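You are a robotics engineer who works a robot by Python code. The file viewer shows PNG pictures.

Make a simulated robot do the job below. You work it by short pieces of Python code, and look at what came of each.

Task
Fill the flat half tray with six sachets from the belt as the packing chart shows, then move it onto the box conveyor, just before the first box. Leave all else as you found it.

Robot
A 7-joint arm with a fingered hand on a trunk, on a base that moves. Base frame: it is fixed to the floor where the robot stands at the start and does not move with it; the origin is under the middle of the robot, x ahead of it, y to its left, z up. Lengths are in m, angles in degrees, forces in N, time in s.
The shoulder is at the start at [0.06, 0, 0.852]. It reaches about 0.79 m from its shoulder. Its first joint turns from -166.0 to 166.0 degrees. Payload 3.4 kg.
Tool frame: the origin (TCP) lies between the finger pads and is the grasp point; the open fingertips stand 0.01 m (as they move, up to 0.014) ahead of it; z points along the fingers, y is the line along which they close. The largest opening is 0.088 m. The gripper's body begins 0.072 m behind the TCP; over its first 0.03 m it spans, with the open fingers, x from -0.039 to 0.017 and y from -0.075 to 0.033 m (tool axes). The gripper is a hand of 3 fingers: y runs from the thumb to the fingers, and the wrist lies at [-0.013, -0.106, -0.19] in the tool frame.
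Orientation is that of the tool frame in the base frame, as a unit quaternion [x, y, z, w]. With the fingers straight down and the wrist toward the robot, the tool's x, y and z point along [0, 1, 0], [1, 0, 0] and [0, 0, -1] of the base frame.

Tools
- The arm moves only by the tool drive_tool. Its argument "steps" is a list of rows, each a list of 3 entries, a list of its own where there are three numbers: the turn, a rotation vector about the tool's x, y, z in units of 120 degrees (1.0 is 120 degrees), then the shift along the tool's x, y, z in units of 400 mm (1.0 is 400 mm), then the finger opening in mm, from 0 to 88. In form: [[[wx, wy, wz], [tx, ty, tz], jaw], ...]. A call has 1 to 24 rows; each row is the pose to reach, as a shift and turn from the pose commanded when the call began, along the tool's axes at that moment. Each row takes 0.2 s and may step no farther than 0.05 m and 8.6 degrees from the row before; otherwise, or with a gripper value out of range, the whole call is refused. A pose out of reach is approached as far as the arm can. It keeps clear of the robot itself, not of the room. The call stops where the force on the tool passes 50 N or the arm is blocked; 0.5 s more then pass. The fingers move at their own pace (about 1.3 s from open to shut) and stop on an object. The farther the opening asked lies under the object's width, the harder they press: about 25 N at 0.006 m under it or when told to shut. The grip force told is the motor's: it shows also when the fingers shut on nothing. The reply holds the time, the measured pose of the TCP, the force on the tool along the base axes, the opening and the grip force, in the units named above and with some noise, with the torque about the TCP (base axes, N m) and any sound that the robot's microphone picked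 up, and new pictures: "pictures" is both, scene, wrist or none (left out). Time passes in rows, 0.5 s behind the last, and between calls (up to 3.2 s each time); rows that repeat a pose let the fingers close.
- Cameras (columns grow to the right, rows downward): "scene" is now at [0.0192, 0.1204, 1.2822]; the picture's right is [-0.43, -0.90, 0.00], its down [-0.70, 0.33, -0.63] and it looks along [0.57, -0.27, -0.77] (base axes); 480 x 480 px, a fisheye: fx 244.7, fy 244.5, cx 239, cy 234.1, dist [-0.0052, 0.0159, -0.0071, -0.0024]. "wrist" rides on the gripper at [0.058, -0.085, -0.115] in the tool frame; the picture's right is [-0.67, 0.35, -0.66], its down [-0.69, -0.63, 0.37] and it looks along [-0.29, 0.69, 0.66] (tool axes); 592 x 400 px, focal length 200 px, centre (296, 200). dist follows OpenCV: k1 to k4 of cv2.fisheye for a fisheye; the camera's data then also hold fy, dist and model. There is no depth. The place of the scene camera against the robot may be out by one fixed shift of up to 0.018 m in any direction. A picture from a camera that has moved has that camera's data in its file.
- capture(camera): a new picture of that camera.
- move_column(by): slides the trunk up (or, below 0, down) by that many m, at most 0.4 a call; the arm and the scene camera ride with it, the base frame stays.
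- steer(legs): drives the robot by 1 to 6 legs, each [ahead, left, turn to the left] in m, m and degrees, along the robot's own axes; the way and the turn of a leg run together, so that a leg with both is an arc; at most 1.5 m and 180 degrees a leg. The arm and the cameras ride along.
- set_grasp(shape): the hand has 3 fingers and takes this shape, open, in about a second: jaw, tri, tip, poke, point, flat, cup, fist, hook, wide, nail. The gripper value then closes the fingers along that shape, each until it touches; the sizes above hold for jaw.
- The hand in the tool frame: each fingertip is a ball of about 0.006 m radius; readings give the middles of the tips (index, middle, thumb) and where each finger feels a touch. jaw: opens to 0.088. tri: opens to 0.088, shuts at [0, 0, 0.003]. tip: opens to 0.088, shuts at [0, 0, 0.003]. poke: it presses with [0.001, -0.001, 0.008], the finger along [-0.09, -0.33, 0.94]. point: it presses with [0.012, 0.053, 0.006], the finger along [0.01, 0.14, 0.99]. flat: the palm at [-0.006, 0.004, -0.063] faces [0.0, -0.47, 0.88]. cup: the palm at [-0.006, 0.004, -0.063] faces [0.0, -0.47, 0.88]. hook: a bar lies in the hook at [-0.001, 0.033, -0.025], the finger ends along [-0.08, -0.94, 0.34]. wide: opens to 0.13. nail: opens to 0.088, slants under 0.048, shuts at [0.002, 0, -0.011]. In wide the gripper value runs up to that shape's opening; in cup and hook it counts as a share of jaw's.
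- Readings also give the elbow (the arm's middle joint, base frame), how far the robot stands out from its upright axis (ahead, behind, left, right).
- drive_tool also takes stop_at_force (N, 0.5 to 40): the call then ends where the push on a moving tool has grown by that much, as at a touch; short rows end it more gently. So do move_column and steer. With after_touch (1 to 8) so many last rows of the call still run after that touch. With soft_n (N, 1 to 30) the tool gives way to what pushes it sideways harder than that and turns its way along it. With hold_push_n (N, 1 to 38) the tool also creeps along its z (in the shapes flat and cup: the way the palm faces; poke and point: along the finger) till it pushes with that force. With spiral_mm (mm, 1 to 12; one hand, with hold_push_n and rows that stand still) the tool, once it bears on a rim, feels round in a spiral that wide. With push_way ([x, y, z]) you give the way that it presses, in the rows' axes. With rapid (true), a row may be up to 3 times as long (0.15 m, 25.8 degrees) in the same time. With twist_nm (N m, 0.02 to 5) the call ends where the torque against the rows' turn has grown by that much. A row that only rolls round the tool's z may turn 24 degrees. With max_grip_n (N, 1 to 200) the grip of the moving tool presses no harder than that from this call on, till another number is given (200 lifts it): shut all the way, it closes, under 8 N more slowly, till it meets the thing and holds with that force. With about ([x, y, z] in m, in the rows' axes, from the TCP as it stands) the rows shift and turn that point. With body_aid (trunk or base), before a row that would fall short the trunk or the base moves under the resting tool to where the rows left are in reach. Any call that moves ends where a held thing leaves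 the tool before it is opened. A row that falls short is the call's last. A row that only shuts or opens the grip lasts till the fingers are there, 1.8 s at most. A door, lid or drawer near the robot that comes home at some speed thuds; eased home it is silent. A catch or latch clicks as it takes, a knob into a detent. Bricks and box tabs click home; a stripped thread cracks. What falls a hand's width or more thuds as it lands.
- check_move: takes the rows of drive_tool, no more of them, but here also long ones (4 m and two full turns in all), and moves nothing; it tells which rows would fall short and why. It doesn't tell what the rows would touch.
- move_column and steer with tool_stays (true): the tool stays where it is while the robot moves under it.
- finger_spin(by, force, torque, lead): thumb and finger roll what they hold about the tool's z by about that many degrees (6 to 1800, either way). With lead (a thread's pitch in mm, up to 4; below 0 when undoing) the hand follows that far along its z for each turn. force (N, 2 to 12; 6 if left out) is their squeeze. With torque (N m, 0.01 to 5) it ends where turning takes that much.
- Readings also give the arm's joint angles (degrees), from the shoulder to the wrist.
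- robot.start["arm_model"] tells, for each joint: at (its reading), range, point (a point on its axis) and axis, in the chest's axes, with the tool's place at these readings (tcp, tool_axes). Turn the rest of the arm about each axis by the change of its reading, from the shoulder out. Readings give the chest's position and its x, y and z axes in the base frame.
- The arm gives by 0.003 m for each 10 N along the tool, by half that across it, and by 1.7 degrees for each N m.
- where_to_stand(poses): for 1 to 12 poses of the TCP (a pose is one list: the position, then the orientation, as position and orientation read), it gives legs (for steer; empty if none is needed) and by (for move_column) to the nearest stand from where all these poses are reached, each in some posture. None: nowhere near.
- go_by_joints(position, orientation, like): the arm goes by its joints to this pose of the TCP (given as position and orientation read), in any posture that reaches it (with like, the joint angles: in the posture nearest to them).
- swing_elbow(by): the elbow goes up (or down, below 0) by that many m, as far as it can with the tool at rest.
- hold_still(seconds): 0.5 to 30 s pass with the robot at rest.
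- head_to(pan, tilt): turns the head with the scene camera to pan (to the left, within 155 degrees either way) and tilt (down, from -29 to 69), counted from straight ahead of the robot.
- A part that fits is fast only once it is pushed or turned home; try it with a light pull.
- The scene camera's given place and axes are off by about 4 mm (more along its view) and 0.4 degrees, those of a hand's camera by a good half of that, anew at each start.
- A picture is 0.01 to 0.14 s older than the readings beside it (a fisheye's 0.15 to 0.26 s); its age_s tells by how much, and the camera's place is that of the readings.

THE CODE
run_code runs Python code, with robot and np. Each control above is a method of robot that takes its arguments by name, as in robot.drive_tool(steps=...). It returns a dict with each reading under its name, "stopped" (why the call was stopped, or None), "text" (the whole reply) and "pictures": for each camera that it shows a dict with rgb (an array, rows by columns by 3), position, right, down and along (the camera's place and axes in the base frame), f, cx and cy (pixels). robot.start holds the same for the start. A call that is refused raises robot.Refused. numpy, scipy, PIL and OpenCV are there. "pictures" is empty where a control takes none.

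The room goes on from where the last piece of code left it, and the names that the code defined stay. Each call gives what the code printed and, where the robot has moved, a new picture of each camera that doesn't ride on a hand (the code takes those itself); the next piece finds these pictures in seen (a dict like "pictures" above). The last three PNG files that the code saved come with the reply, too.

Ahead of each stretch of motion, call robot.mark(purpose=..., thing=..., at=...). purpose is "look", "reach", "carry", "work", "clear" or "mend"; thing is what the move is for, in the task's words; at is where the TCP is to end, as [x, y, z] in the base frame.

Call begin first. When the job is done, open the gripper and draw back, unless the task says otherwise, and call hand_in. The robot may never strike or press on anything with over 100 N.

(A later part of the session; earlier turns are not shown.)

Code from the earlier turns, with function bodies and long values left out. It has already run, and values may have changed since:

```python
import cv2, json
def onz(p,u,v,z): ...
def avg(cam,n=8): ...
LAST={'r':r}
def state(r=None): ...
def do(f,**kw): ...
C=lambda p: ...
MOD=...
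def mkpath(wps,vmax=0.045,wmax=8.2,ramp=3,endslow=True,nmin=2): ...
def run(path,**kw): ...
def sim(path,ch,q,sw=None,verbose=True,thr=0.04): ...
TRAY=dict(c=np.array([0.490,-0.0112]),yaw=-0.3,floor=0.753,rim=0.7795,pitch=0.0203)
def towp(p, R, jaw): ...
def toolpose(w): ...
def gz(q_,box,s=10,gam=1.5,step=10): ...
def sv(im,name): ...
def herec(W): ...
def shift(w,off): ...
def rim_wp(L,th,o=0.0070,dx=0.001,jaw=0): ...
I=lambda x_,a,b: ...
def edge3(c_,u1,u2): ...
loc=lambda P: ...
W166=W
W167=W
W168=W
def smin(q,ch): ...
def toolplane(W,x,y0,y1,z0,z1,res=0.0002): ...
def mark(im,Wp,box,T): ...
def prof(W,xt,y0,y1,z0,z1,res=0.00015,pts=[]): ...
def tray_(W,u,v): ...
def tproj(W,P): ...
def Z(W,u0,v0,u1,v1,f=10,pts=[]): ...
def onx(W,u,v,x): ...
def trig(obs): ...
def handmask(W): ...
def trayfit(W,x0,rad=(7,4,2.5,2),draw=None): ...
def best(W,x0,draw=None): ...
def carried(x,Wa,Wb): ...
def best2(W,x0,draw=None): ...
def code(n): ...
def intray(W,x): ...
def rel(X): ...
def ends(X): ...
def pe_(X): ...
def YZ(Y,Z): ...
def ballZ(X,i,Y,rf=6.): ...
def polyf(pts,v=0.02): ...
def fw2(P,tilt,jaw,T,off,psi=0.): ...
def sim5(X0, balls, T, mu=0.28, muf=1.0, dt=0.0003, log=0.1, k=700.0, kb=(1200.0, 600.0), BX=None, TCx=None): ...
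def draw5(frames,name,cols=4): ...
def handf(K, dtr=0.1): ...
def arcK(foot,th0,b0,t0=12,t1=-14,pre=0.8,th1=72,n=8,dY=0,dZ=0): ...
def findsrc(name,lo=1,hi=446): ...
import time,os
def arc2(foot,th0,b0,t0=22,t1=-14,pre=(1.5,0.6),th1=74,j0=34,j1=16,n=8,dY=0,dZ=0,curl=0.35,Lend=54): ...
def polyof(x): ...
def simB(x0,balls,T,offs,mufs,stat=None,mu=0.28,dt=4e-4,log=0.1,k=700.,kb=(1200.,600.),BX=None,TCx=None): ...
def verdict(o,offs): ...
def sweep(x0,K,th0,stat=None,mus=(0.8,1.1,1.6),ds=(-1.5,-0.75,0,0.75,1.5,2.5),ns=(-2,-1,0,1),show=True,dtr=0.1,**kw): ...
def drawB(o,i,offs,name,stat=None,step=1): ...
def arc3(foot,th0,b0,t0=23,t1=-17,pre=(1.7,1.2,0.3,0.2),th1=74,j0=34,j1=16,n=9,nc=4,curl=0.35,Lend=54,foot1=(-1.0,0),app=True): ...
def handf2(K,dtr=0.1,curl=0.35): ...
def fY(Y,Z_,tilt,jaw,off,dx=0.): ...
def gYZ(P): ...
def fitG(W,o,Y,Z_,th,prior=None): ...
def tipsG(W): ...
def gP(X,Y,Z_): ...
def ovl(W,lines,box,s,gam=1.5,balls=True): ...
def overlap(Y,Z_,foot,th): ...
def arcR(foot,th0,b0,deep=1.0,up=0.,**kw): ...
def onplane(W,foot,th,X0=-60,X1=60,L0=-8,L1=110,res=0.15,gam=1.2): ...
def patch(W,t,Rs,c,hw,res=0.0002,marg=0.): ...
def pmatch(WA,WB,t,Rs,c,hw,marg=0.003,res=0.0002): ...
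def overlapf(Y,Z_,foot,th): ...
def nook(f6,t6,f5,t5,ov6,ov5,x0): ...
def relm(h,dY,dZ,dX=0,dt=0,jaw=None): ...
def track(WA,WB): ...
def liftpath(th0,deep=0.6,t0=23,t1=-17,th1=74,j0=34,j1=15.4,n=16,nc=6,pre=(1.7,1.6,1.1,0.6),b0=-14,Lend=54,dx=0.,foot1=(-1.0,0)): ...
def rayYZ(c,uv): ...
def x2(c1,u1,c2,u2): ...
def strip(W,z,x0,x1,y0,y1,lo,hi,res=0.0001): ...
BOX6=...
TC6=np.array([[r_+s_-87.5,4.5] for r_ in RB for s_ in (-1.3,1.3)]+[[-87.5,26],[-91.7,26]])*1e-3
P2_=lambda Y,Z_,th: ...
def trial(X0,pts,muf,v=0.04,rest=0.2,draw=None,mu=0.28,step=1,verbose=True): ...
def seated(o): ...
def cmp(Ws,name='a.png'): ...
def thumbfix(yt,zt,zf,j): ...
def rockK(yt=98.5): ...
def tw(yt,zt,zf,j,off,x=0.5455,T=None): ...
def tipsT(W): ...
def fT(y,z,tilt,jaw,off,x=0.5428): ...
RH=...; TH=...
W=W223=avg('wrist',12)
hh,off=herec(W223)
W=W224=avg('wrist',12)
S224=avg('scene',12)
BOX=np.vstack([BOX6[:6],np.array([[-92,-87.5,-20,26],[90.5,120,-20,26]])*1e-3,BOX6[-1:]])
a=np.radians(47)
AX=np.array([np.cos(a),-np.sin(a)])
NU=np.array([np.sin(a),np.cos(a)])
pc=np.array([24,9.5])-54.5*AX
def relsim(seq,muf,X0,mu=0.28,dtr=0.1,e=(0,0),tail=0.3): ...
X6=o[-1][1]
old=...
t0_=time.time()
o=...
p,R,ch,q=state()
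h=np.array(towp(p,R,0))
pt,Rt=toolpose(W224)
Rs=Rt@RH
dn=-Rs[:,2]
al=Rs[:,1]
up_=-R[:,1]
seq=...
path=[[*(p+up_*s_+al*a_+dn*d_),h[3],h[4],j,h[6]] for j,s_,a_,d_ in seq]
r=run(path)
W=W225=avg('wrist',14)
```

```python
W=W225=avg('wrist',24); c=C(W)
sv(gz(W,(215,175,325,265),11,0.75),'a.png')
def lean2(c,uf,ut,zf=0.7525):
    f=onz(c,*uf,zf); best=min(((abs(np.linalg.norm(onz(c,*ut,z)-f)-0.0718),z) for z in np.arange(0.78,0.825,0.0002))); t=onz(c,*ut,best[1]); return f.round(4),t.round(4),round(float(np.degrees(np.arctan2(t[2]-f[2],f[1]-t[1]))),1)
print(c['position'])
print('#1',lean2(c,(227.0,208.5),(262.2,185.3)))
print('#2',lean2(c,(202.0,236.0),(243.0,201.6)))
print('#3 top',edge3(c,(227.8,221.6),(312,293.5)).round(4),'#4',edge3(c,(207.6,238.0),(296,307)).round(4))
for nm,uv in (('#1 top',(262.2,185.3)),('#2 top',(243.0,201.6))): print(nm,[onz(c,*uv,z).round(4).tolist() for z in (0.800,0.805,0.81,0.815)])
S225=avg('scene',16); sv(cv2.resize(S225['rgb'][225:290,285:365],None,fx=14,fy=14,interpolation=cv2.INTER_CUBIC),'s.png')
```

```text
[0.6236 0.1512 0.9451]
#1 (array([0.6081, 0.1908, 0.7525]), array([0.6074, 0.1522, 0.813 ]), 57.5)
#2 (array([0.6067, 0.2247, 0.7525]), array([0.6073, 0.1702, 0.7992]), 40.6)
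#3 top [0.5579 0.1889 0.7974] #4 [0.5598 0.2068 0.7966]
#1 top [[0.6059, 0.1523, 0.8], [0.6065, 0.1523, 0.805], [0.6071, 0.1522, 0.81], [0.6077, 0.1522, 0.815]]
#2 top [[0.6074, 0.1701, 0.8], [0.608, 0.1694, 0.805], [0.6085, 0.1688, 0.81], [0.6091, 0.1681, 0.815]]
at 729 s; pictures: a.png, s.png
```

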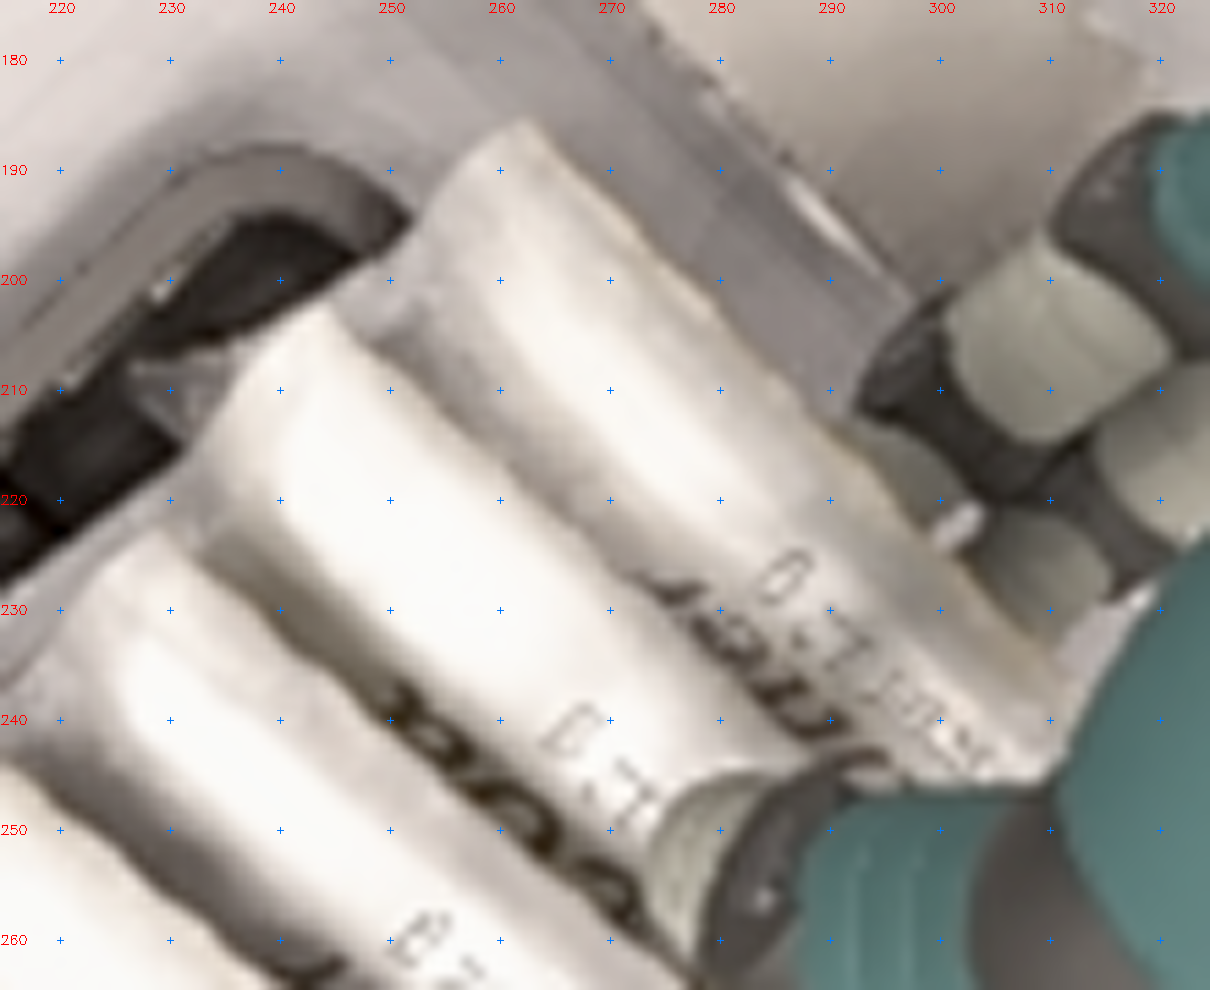

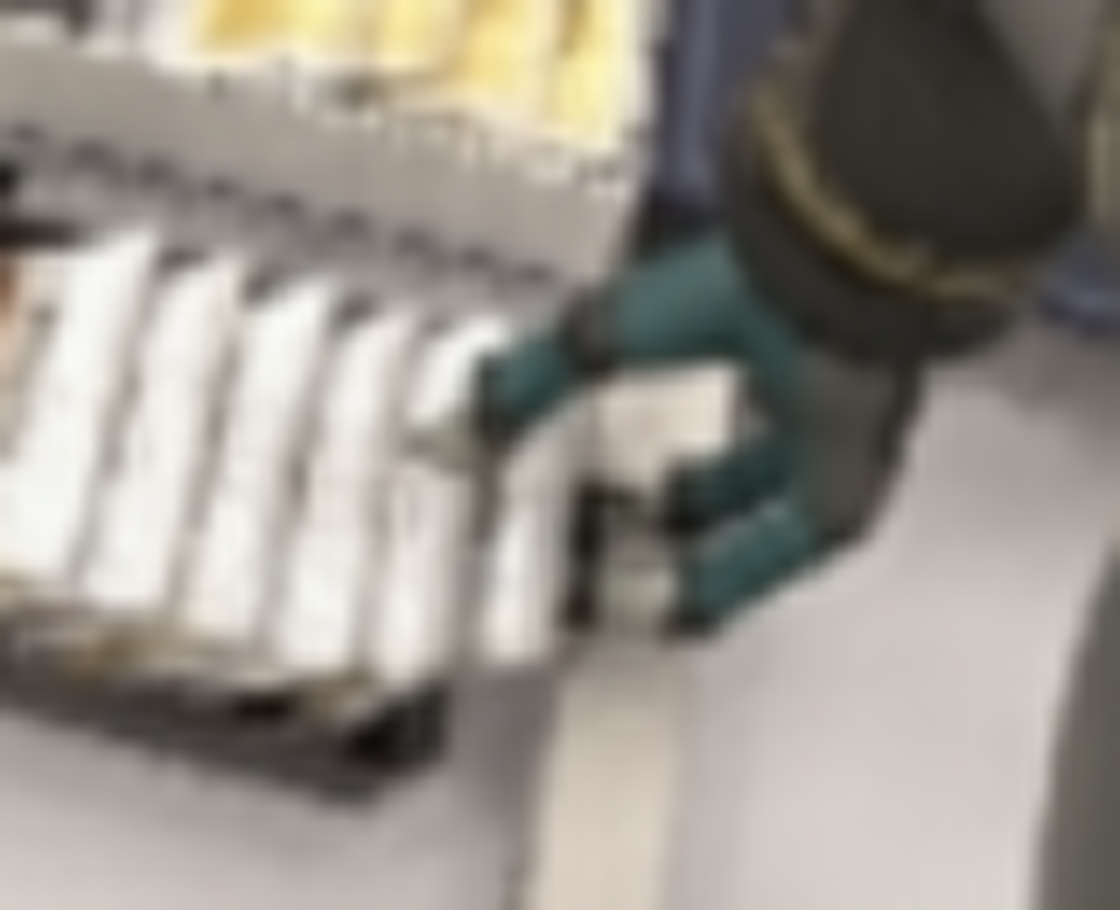

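```python
def draw6(frames,name,cols=4):
    ims=[]
    for t,X,B,F in frames:
        im=np.full((260,440,3),255,np.uint8); T_=lambda P:np.round(np.c_[30-P[:,0]*3000,245-P[:,1]*3000]*8).astype(np.int32)
        for b in list(BOX[:8])+[np.array([-0.1435,-0.1155,0,0.022])]: cv2.polylines(im,[T_(np.array([[b[0],0],[b[0],b[3]],[b[1],b[3]],[b[1],0]]))],True,(0,0,0),1,cv2.LINE_AA,3)
        cv2.line(im,(0,245),(435,245),(0,0,0),1)
        for i,x in enumerate(X): cv2.polylines(im,[T_(polyof(x)[0])],True,[(220,170,0),(140,70,20)][i%2],1,cv2.LINE_AA,3)
        for b in B: cv2.circle(im,tuple(int(a) for a in T_(b[None,:2])[0]),int(18*8),(0,120,120),1,cv2.LINE_AA,3)
        cv2.putText(im,'t %.1f F %.2f %.2f'%(t,*F),(5,12),0,0.4,(255,0,0),1); ims.append(im)
    while len(ims)%cols: ims.append(np.full_like(ims[0],255))
    sv(np.vstack([np.hstack(ims[i:i+cols]) for i in range(0,len(ims),cols)]),name)
def hsim(K,X0,mu,muf,dtr=0.15,tail=0.3,n=6):
    f,T=handf2(K,dtr); return sim5(X0[:n],f,T+tail,mu=mu,muf=muf,BX=BOX6,TCx=TC6,dt=4e-4,log=0.1)
X7=X6.copy(); X7[0]=P2_(22,2.6,57)
k0=[-11.8,37.2,-47,16.5]
o=hsim([k0,k0],X7,0.28,1.0,tail=0.3); X7=o[-1][1]; print(pe_(X7)[:3]); t0_=time.time()
K=[k0,[-13,35.7,-45,16.5],[-14.2,34.4,-43,16.5],[-15.4,33.2,-41,16.5],[-17,32.4,-39,16.5],[-20,32.4,-38,16.5],[-26,36,-38,16.5]]
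for mu in (0.2,0.28,0.4):
  for muf in (0.35,1.0):
    o=hsim(K,X7,mu,muf); print(mu,muf,'mid',pe_(o[5][1])[0],'end',pe_(o[-1][1])[:2],round(time.time()-t0_))
    if (mu,muf)==(0.28,1.0): draw6(o,'a.png')
```

```text
[((27.8, 2.3), (-15.0, 60.2)), ((55.3, 2.3), (1.6, 50.2)), ((76.5, 2.4), (19.7, 46.7))]
0.2 0.35 mid ((31.7, 2.3), (-18.8, 53.6)) end [((31.8, 2.4), (-17.9, 54.5)), ((55.4, 2.4), (-0.1, 48.2))] 7
0.2 1.0 mid ((31.8, 2.3), (-18.8, 53.5)) end [((32.9, 3.9), (-19.4, 53.3)), ((57.0, 6.9), (-2.2, 47.9))] 14
0.28 0.35 mid ((29.8, 2.4), (-19.0, 55.3)) end [((30.1, 2.9), (-18.4, 56.1)), ((55.4, 2.3), (-0.2, 48.1))] 21
0.28 1.0 mid ((29.7, 2.4), (-19.0, 55.3)) end [((31.6, 5.0), (-20.6, 54.6)), ((57.2, 6.8), (-2.0, 47.9))] 28
0.4 0.35 mid ((29.3, 2.3), (-18.9, 55.8)) end [((29.9, 3.1), (-18.6, 56.3)), ((55.3, 2.4), (-0.2, 48.2))] 38
0.4 1.0 mid ((29.2, 2.3), (-18.9, 55.8)) end [((31.5, 5.8), (-21.8, 54.2)), ((56.0, 6.4), (-2.7, 48.0))] 48
at 729 s; pictures: a.png
```

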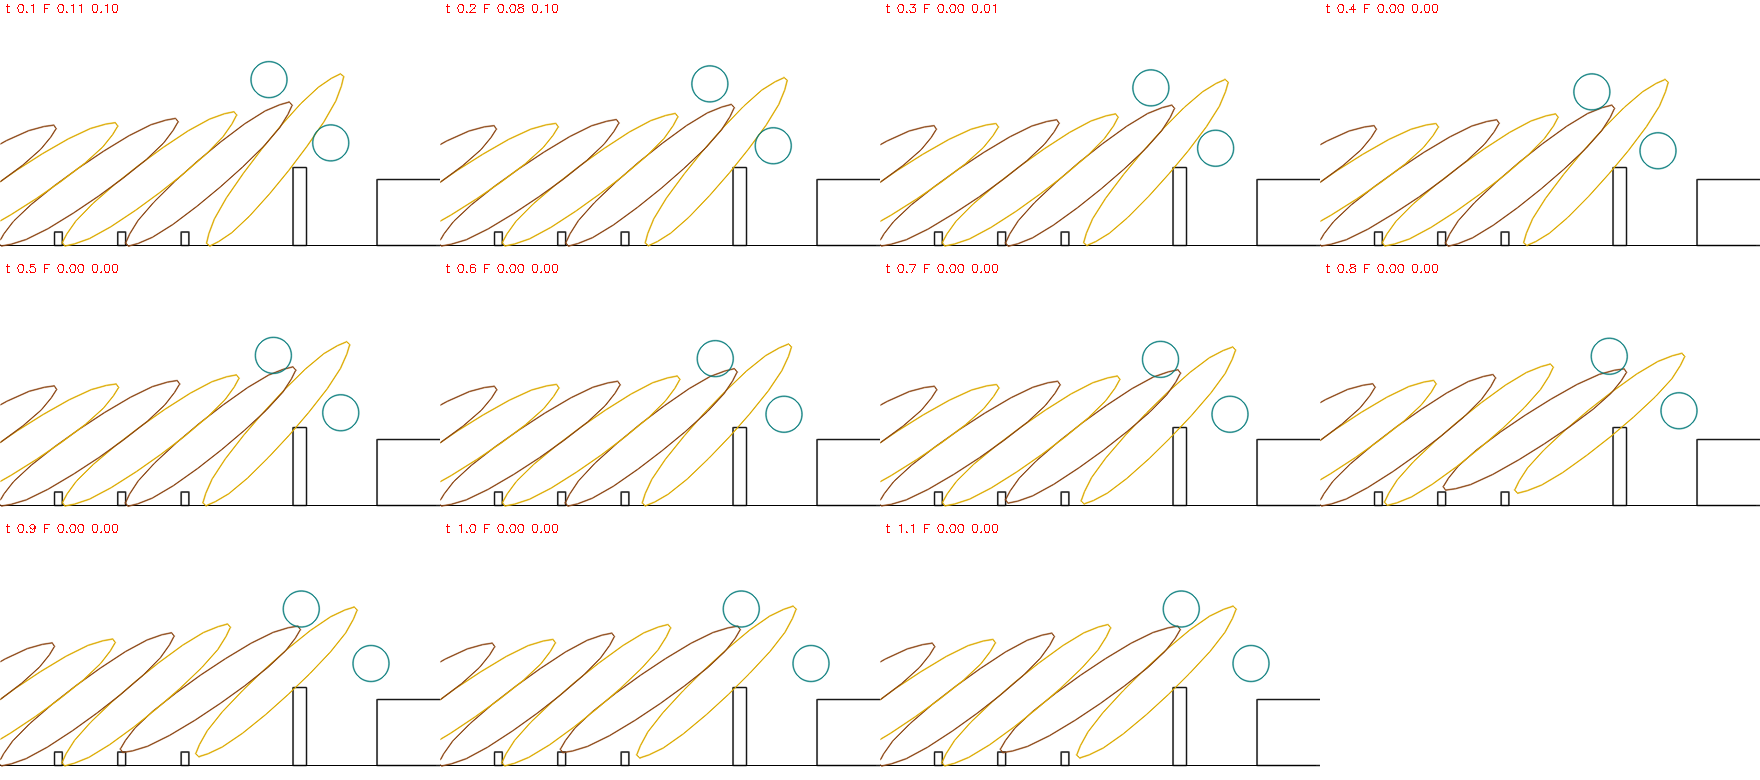

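```python
BOX6[6,:2]=np.array([-94,-90])*1e-3; TC6[-2:]=np.array([[-90,26],[-94,26]])*1e-3; BOX[6,:2]=BOX6[6,:2]
X7=X6.copy(); X7[0]=P2_(21,2.5,57.3); X7[1]=P2_(55.3,2.4,41.5)
k0=[-13.7,36.0,-47,19]
o=hsim([k0,k0],X7,0.35,1.0,tail=0.2); X7=o[-1][1]; print(pe_(X7)[:3]); t0_=time.time()
def opn(k,j): a=np.radians(-k[2]); d=(j-k[3])/2; return [k[0]-d*np.cos(a),k[1]-d*np.sin(a),k[2],j]
K=[k0,opn(k0,22.5),opn(k0,26),opn(k0,29.5),opn(k0,33)]; print(np.round(K,1)); XE={}
for mu in (0.2,0.28,0.4):
  for muf in (0.35,1.0):
    o=hsim(K,X7,mu,muf,dtr=0.2); XE[mu,muf]=o[-1][1]; print(mu,muf,'end',pe_(o[-1][1])[:2],'F',o[-1][3].round(2),round(time.time()-t0_))
    if (mu,muf)==(0.28,1.0): draw6(o,'a.png')
```

```text
[((21.1, 2.2), (-17.4, 63.0)), ((55.4, 2.3), (-0.2, 48.1)), ((76.5, 2.4), (18.6, 45.2))]
[[-13.7  36.  -47.   19. ]
 [-14.9  34.7 -47.   22.5]
 [-16.1  33.4 -47.   26. ]
 [-17.3  32.2 -47.   29.5]
 [-18.5  30.9 -47.   33. ]]
0.2 0.35 end [((28.3, 2.4), (-20.4, 55.4)), ((55.4, 2.3), (-1.5, 46.4))] F [0. 0.] 7
0.2 1.0 end [((30.0, 2.4), (-20.3, 53.9)), ((55.4, 2.3), (-1.5, 46.5))] F [0. 0.] 13
0.28 0.35 end [((27.0, 3.5), (-21.4, 56.9)), ((55.4, 2.3), (-1.4, 46.5))] F [0. 0.] 20
0.28 1.0 end [((26.5, 4.5), (-22.2, 57.4)), ((55.4, 2.3), (-1.4, 46.5))] F [0. 0.] 26
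0.4 0.35 end [((26.1, 4.3), (-22.1, 57.8)), ((55.4, 2.3), (-1.4, 46.5))] F [0. 0.] 33
0.4 1.0 end [((26.1, 4.4), (-22.1, 57.9)), ((55.4, 2.3), (-1.4, 46.5))] F [0. 0.] 39
at 729 s; pictures: a.png
```

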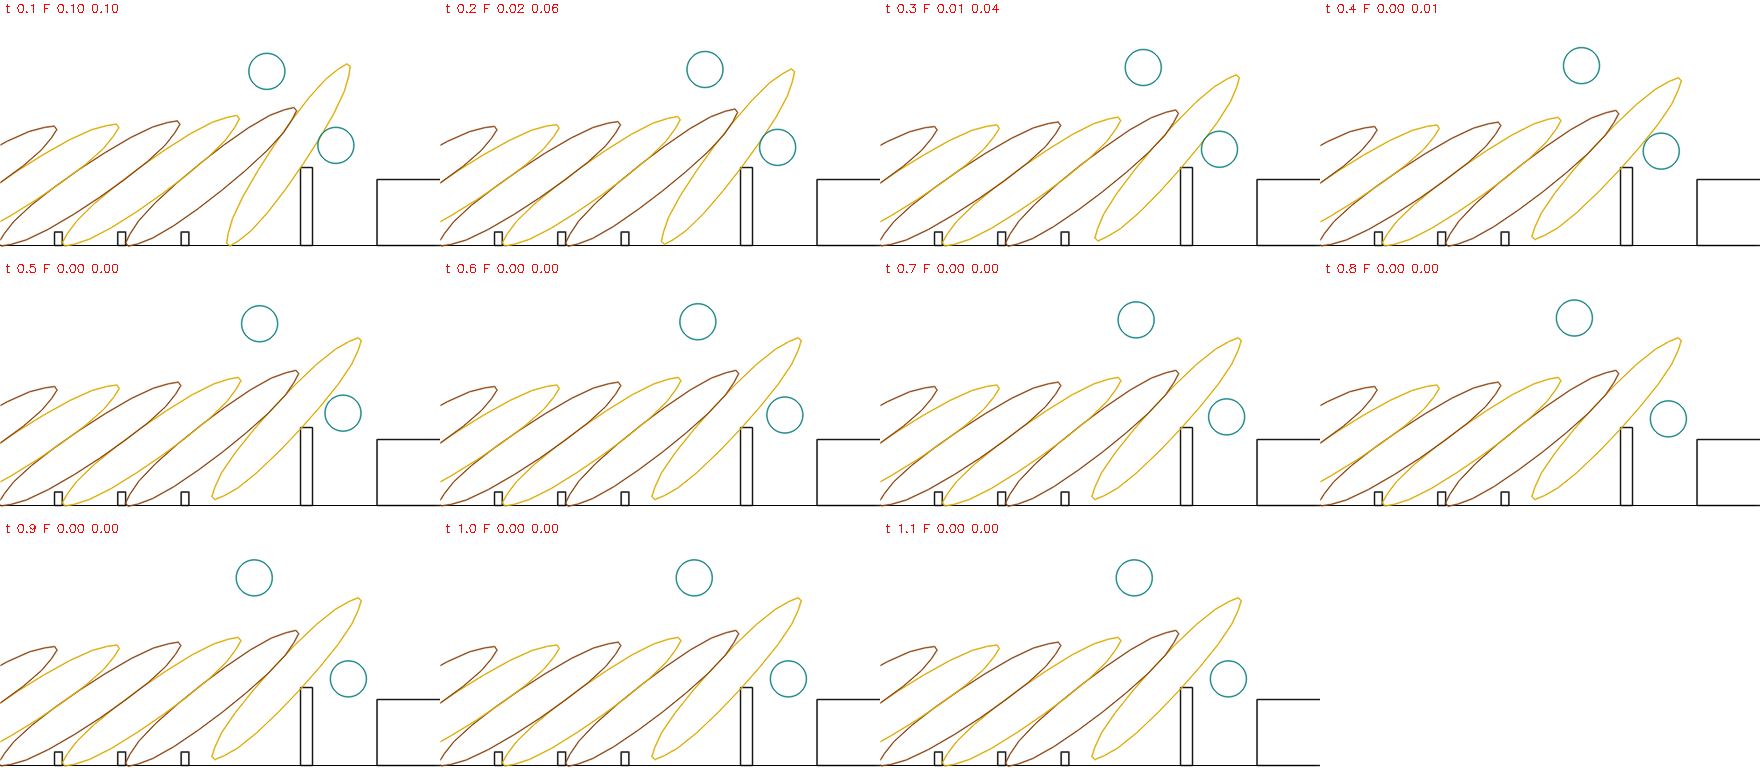

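```python
p,R,ch,q=state(); h=np.array(towp(p,R,0))
path=[[*h[:5],j,h[6]] for j in (22.2,22.2,25.4,25.4,28.6)]
r=run(path); print(r['fingertips'])
W=W226=avg('wrist',20); tipsT(W)
sv(gz(W,(195,170,335,280),9,0.75),'a.png'); sv(np.vstack([strip(w_,0.7565,0.595,0.622,0.15,0.29,5,150) for w_ in (W225,W226)]),'b.png')
```

```text
t 730.3 pos [0.5624, 0.1658, 0.7983] q [0.933, -0.009, 0.0, -0.361] F [-0.2, 0.0, 0.5] w 0.0288 gf 0.1 stopped None
   joints [-32.1, 21.3, -30.8, 105.7, 19.3, 57.4, 83.1] elbow [0.2716, 0.1296, 1.1546] chest [0.1004, 0.0811, 0.9217] base [0.1033, 0.0778, -0.4]
   >> mean force: [0.23, -0.2, -0.08]
   >> joints allow a turn about the tool's z of: [110.0, -40.0]
[[0.0047, 0.0198, 0.0032], [-0.0097, 0.0198, 0.0024], [0.0, -0.021, 0.0023]]
tips [[566.4, 153.1, 33.4], [552.0, 152.8, 34.1], [562.3, 182.7, 61.6]]
at 733 s; pictures: scene, a.png, b.png
```

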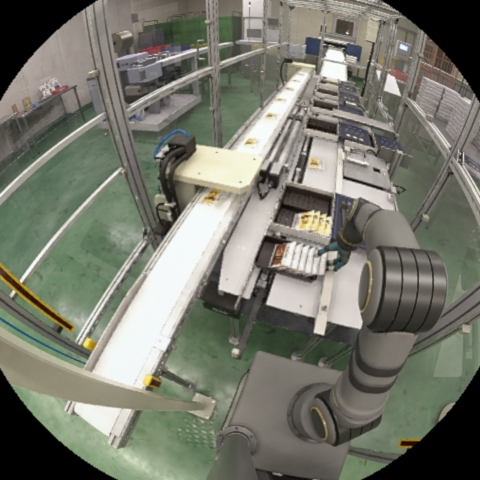

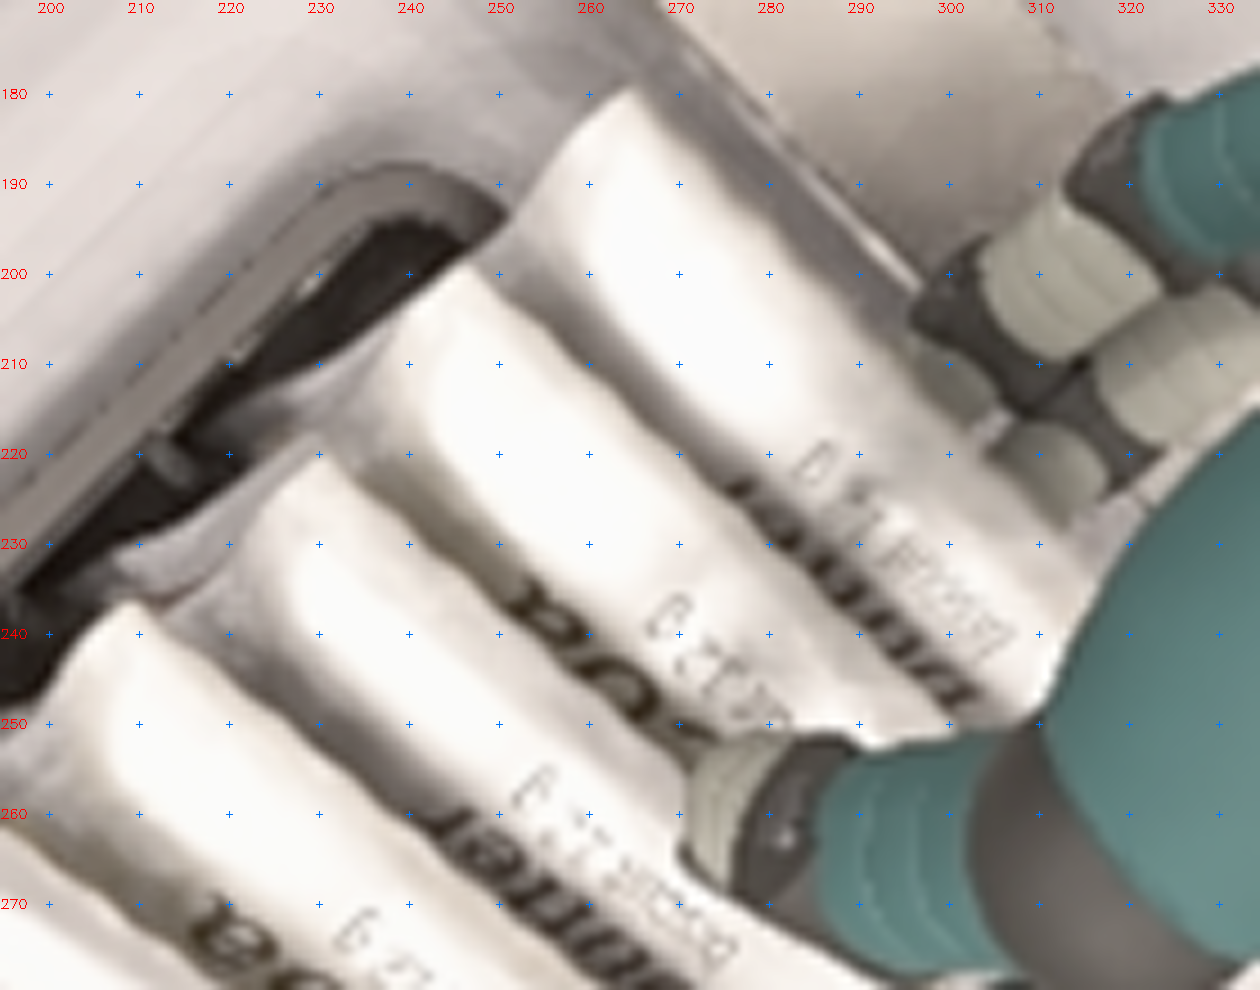

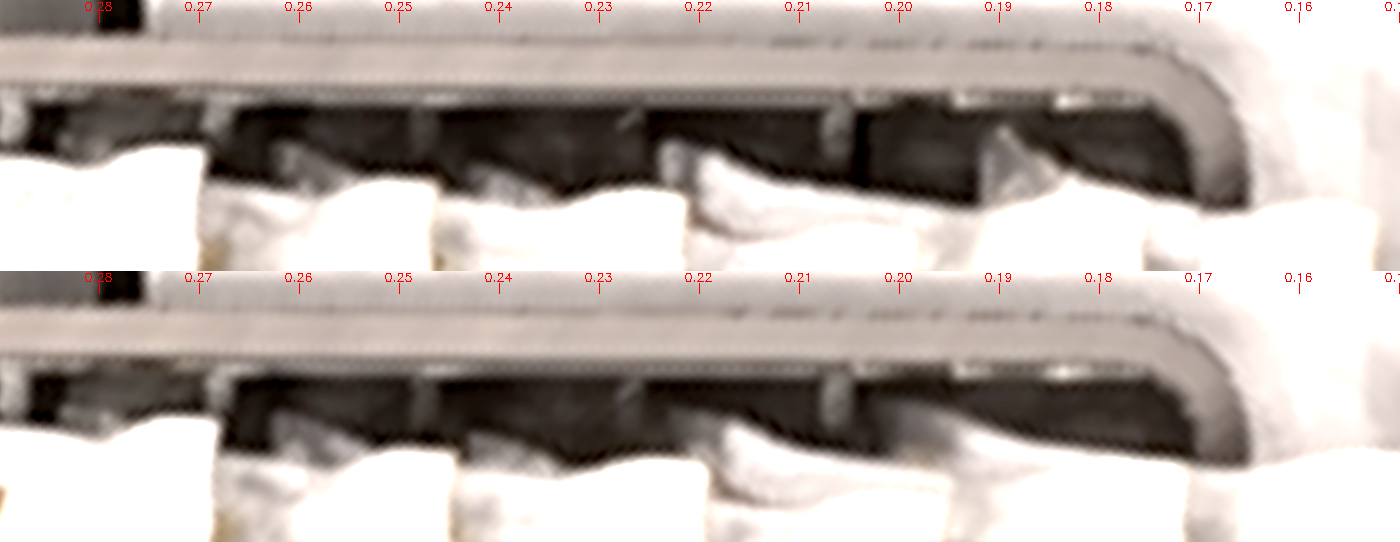

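```python
c=C(W226)
print('#1',lean2(c,(216.3,217.6),(264.4,179.2)))
print('#2',lean2(c,(201.5,234.5),(246.4,198.6)))
print('rib1',onz(c,213.5,221.5,0.7565).round(4))
f,t,th=lean2(c,(216.3,217.6),(264.4,179.2)); a=np.radians(th)
for t_ in tipsT(W226):
    d=np.array([t_[1]-f[1]*1e3,t_[2]-2.5]); print('L',round(-d[0]*np.cos(a)+d[1]*np.sin(a),1),'normal',round(d[0]*np.sin(a)+d[1]*np.cos(a),1))
sv(np.vstack([strip(W226,0.7565,0.595,0.622,0.18,0.25,5,70,res=0.00005)]),'b.png')
```

```text
#1 (array([0.6092, 0.2035, 0.7525]), array([0.6076, 0.1481, 0.798 ]), 39.4)
#2 (array([0.608 , 0.2239, 0.7525]), array([0.6068, 0.1673, 0.7966]), 37.9)
rib1 [0.6089 0.2067 0.7565]
tips [[566.4, 153.1, 33.4], [552.0, 152.8, 34.1], [562.3, 182.7, 61.6]]
L 58.5 normal -8.1
L 59.2 normal -7.8
L 53.5 normal 32.5
at 733 s; pictures: b.png
```

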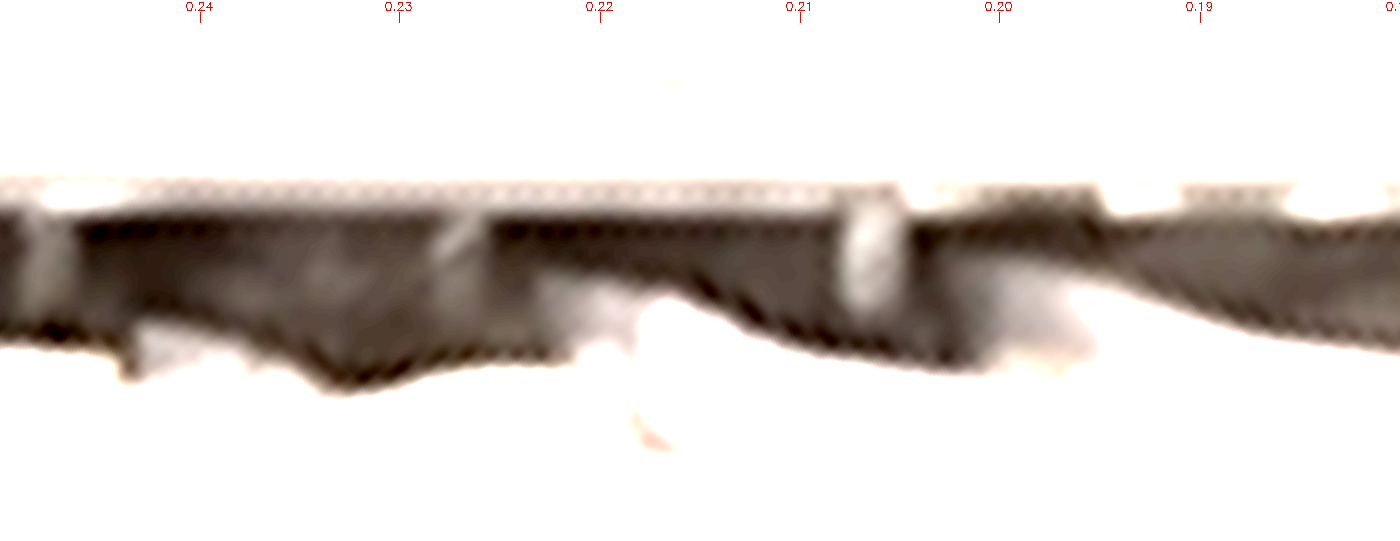

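```python
c_=C(W168)
for nm,u1,u2 in (('1',(237.6,197.4),(293.4,255.6)),('2',(223.8,207.2),(279.8,263.4)),('4',(197.8,233.2),(260.6,288.6))):
    print('then',nm,(edge3(c_,u1,u2)+[0,0.2331,0]).round(4))
print('then W167 top1',[onz(C(W167),267.4,181.4,z).round(4)+[0,0.2331,0] for z in (0.798,0.803)],'top2',onz(C(W167),247,196,0.797).round(4)+[0,0.2331,0],'rib1 0.2058',C(W167)['position']+[0,0.2331,0])
pt,Rt=toolpose(W167); print('tips then',(pt+Rt@[-0.002,0.0145,0.003]+[0,0.2331,0]).round(4))
Xs6=np.array([P2_(34.1,2.5,42.3),P2_(55.3,2.5,38),P2_(76.4,2.5,36),P2_(97.5,2.5,35),P2_(118.6,2.5,34.3),P2_(139.7,2.5,34)])
for mu in (0.03,0.1,0.2):
    o=sim5(Xs6,lambda t:[(0,0.2,0)],1.0,mu=mu,BX=BOX6,TCx=TC6,dt=4e-4); print(mu,pe_(o[3][1])[:2],pe_(o[-1][1])[:2])
draw6([o[-1]],'a.png',1)
```

```text
then 1 [0.5519 0.1517 0.8   ]
then 2 [0.5538 0.1702 0.7924]
then 4 [0.5526 0.2051 0.8008]
then W167 top1 [array([0.5982, 0.1493, 0.798 ]), array([0.5987, 0.1493, 0.803 ])] top2 [0.6002 0.167  0.797 ] rib1 0.2058 [0.6127 0.1497 0.943 ]
tips then [0.5527 0.1568 0.7836]
0.03 [((34.3, 2.4), (-19.5, 50.2)), ((55.4, 2.4), (-1.3, 46.7))] [((34.3, 2.4), (-19.5, 50.2)), ((55.4, 2.4), (-1.3, 46.7))]
0.1 [((34.3, 2.4), (-19.5, 50.2)), ((55.4, 2.4), (-1.3, 46.8))] [((34.3, 2.4), (-19.5, 50.2)), ((55.4, 2.4), (-1.3, 46.8))]
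0.2 [((34.2, 2.4), (-19.6, 50.3)), ((55.4, 2.4), (-1.3, 46.7))] [((34.2, 2.4), (-19.6, 50.3)), ((55.4, 2.4), (-1.3, 46.7))]
at 733 s; pictures: a.png
```

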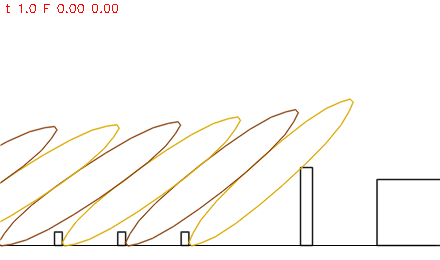

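```python
p,R,ch,q=state(); h=np.array(towp(p,R,28.6),float)
robot.mark(purpose='clear',thing='butter sachet (#1) in slot 1',at=[0.555,0.11,0.86])
r=run([relm(h,-0.9,-0.7),relm(h,-1.9,-1.3),relm(h,-3.4,-1.5),relm(h,-5.2,-1.5)])
W=W227=avg('wrist',20); tipsT(W); c=C(W)
sv(gz(W,(195,170,335,280),9,0.75),'a.png'); sv(np.vstack([strip(w_,0.7565,0.595,0.622,0.135,0.275,5,150) for w_ in (W226,W227)]+[strip(w_,0.798,0.59,0.617,0.135,0.275,100,255) for w_ in (W226,W227)]),'b.png')
```

```text
t 734.1 pos [0.5631, 0.1622, 0.797] q [0.933, -0.009, -0.001, -0.361] F [0.5, -0.7, 1.0] w 0.0283 gf 0.1 stopped None
   joints [-31.5, 21.5, -30.9, 105.8, 19.4, 57.2, 82.3] elbow [0.276, 0.1279, 1.1525] chest [0.1003, 0.081, 0.9217] base [0.1033, 0.0778, -0.4]
   >> touch: [-, [-0.0102, 0.0359, 0.0004], -]
   >> joints allow a turn about the tool's z of: [110.0, -40.0]
tips [[566.8, 149.8, 31.8], [552.4, 149.5, 32.5], [562.8, 179.4, 60.1]]
at 734 s; pictures: scene, a.png, b.png
```

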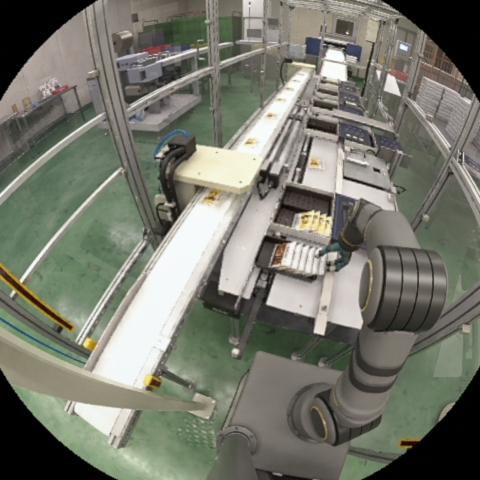

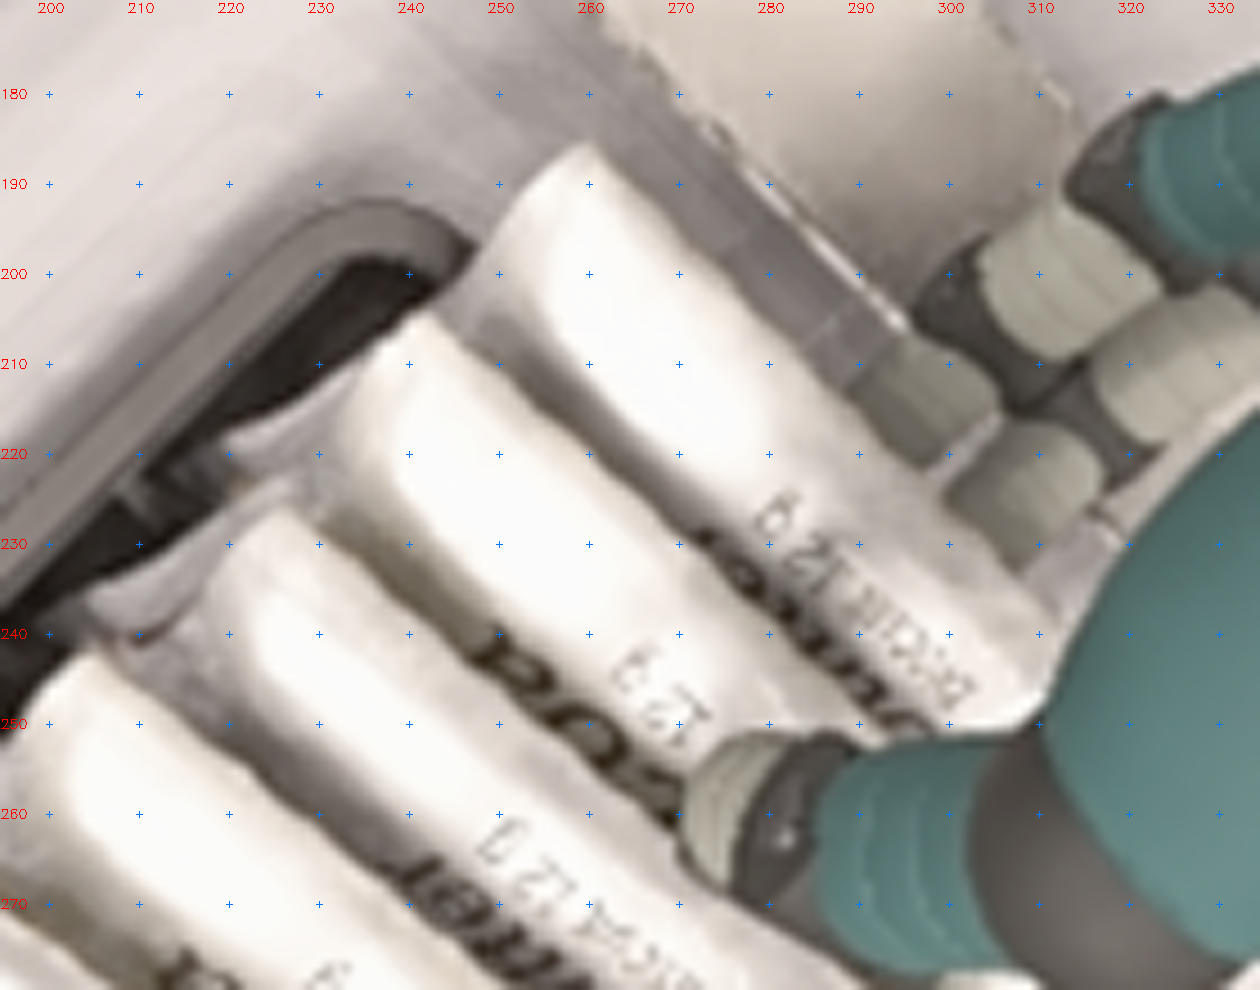

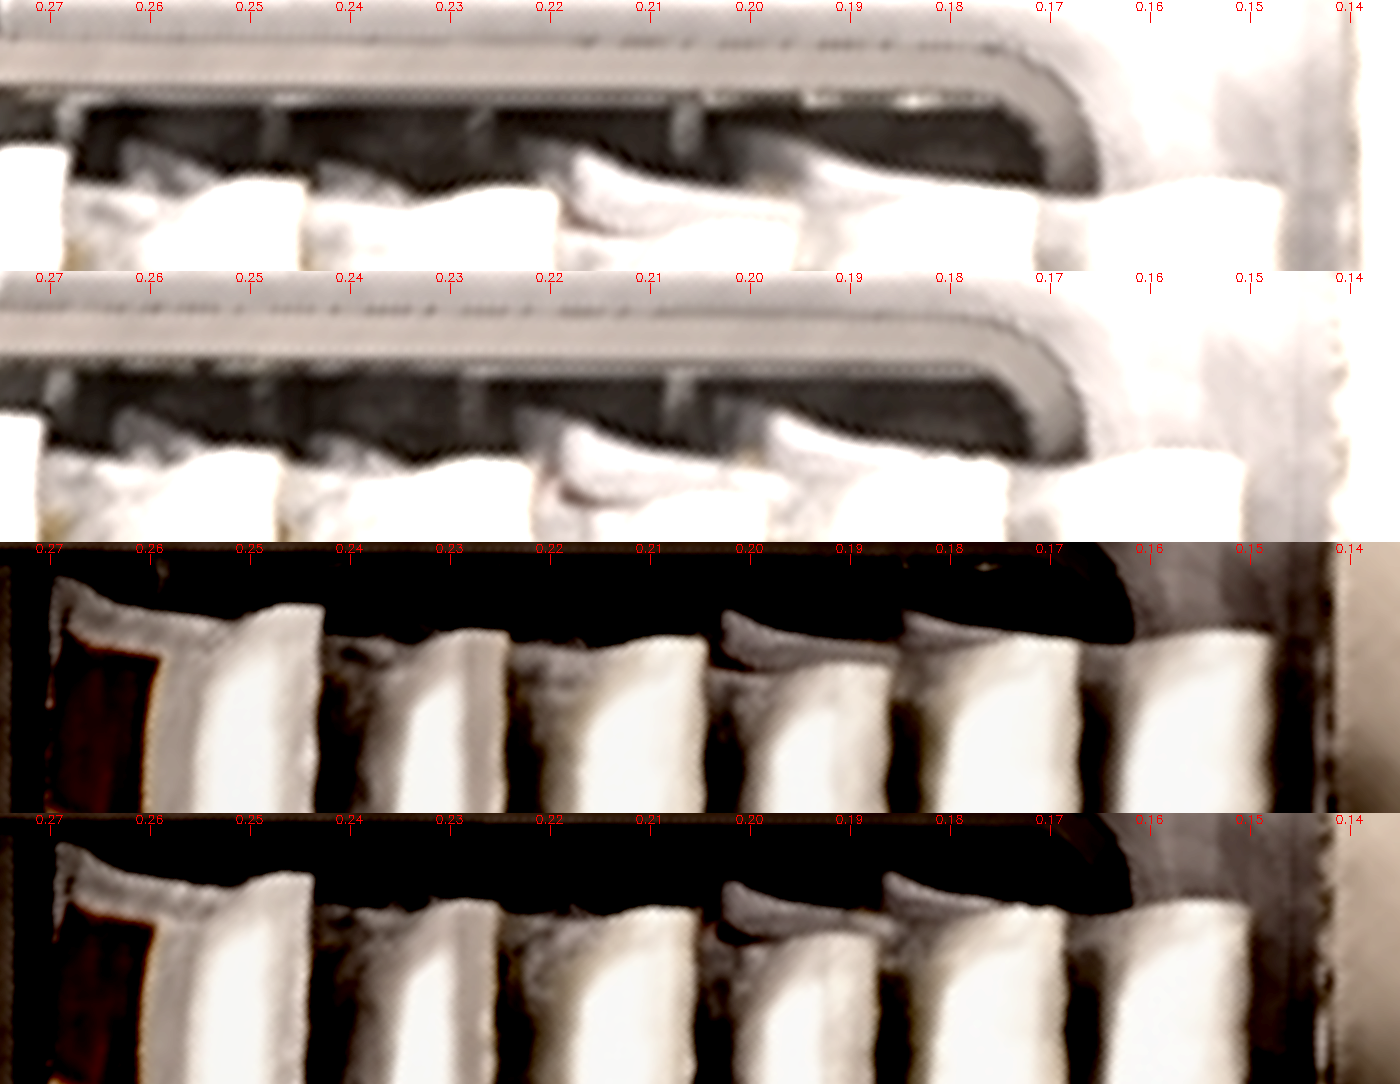

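```python
import inspect
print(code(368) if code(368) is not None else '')
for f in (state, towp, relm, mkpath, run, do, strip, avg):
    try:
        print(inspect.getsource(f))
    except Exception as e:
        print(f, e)
print(state())
```

```text
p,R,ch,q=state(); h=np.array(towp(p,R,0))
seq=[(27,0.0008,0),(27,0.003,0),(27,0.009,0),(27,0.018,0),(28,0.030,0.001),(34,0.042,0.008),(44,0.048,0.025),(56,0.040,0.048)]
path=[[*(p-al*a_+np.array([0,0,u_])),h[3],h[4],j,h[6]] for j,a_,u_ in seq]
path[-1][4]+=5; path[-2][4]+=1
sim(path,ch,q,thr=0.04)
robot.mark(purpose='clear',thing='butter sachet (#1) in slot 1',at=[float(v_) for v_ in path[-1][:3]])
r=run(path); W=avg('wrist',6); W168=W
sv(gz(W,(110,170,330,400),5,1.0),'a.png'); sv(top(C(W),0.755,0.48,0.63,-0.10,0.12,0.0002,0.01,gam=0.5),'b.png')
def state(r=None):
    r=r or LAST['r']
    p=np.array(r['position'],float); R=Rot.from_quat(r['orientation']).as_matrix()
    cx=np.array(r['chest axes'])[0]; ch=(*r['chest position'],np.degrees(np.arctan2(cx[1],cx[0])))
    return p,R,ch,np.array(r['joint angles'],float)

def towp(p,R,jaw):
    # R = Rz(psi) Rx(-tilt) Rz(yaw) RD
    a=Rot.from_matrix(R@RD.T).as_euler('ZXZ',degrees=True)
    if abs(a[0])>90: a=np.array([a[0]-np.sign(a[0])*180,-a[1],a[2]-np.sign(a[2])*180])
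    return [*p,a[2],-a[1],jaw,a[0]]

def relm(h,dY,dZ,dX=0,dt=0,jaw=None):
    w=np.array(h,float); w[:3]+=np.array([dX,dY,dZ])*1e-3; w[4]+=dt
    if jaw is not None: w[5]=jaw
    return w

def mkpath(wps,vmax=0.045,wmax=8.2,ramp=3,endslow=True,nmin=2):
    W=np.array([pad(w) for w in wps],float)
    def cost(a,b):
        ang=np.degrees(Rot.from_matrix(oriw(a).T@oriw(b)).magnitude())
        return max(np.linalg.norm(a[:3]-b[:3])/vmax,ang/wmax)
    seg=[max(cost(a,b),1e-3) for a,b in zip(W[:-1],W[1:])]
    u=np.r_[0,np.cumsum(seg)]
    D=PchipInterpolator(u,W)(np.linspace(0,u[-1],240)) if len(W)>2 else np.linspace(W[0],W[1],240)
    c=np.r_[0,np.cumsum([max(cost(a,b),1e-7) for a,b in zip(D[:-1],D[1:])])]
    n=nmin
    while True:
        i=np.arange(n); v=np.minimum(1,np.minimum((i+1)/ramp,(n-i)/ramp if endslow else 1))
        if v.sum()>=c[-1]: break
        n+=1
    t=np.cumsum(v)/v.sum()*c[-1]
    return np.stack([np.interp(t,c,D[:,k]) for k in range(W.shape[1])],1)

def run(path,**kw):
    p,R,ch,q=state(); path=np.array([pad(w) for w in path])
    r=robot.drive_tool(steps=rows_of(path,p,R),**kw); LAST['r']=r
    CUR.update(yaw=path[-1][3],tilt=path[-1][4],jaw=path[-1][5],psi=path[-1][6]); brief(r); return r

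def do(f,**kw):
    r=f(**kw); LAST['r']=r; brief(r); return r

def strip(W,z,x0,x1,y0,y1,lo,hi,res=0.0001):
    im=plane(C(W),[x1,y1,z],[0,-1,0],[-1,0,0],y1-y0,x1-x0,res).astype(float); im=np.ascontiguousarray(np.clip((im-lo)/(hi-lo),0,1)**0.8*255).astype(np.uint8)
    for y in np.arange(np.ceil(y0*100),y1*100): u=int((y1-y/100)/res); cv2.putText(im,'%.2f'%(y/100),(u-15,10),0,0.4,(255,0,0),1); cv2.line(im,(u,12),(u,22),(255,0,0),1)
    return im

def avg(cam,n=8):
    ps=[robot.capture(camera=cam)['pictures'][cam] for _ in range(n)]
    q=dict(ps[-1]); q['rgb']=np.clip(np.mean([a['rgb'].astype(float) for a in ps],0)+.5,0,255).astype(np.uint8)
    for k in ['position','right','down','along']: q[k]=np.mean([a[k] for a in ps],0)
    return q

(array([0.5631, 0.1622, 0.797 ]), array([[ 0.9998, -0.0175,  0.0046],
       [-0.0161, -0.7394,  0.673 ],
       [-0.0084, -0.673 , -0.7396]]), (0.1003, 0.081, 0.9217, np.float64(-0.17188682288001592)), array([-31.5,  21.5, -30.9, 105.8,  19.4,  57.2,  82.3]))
at 734 s; pictures: none, as the robot has not moved
```

```python
W=avg('wrist',6); W228=W
sv(gz(W,(110,120,400,400),4,1.0),'a.png')
p,R,ch,q=state(); h=np.array(towp(p,R,28.6)); print(h)
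r=LAST['r']
for k in r:
    if k not in('pictures','text'): print(k,r[k])
ang=np.radians(42); al=np.array([0,np.cos(ang),-np.sin(ang)])
seq=[(28.6,0.001,0.0003),(28.6,0.004,0.0003),(28.6,0.010,0),(28.6,0.019,0),(29,0.031,0.001),(34,0.043,0.008),(44,0.050,0.025),(56,0.048,0.048),(62,0.040,0.066),(66,0.036,0.075)]
path=[[*(p-al*a_+np.array([0,0,u_])),h[3],h[4],j,h[6]] for j,a_,u_ in seq]
path[-1][4]+=14; path[-2][4]+=11; path[-3][4]+=6; path[-4][4]+=1
print(np.round(path,4))
sim(path,ch,q,thr=0.04)
```

```text
[  0.5631   0.1622   0.797  -90.7114 -42.3036  28.6     -0.394 ]
stopped None
time_s 734.1
position [0.5631, 0.1622, 0.797]
orientation [0.933, -0.009, -0.001, -0.361]
ft_force [0.5, -0.7, 1.0]
ft_torque [0.03, -0.04, 0.01]
gripper_width 0.0283
grasp_force 0.1
shape wide
fingertips [[0.0047, 0.0198, 0.0032], [-0.0097, 0.0198, 0.0024], [0.0, -0.021, 0.0023]]
touch [None, [-0.0102, 0.0359, 0.0004], None]
joint angles [-31.5, 21.5, -30.9, 105.8, 19.4, 57.2, 82.3]
elbow [0.276, 0.1279, 1.1525]
joints allow a turn about the tool's z of [110.0, -40.0]
trunk travel left (down, up) [-0.395, 0.195]
robot x, y, heading [0.1033, 0.0778, -0.4]
stands out [0.54, 0.265, 0.276, 0.276]
chest position [0.1003, 0.081, 0.9217]
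chest axes [[1.0, -0.003, 0.0003], [0.003, 1.0, -0.0007], [-0.0002, 0.0007, 1.0]]
head pan, tilt [19.9, 49.9]
[[  0.5631   0.1615   0.798  -90.7114 -42.3036  28.6     -0.394 ]
 [  0.5631   0.1592   0.8    -90.7114 -42.3036  28.6     -0.394 ]
 [  0.5631   0.1548   0.8037 -90.7114 -42.3036  28.6     -0.394 ]
 [  0.5631   0.1481   0.8097 -90.7114 -42.3036  28.6     -0.394 ]
 [  0.5631   0.1392   0.8187 -90.7114 -42.3036  29.      -0.394 ]
 [  0.5631   0.1302   0.8338 -90.7114 -42.3036  34.      -0.394 ]
 [  0.5631   0.125    0.8555 -90.7114 -41.3036  44.      -0.394 ]
 [  0.5631   0.1265   0.8771 -90.7114 -36.3036  56.      -0.394 ]
 [  0.5631   0.1325   0.8898 -90.7114 -31.3036  62.      -0.394 ]
 [  0.5631   0.1354   0.8961 -90.7114 -28.3036  66.      -0.394 ]]
 rows 10 bad 0 qend [-38.  14. -35.  95.  -1.  75.  96.] qmin [-38.  14. -35.  95.  -1.  57.  80.] qmax [-29.  22. -31. 106.  19.  75.  96.] maxstep [3. 2. 1. 3. 6. 4. 6.] elbow [0.24 0.12 1.17]
  near: {'table': (0.025, 'tip'), 'rail': (0.003, 'tip'), 'tray': (0.009, 'tip'), 'stack': (0.003, 'tip')}
at 734 s; pictures: a.png
```

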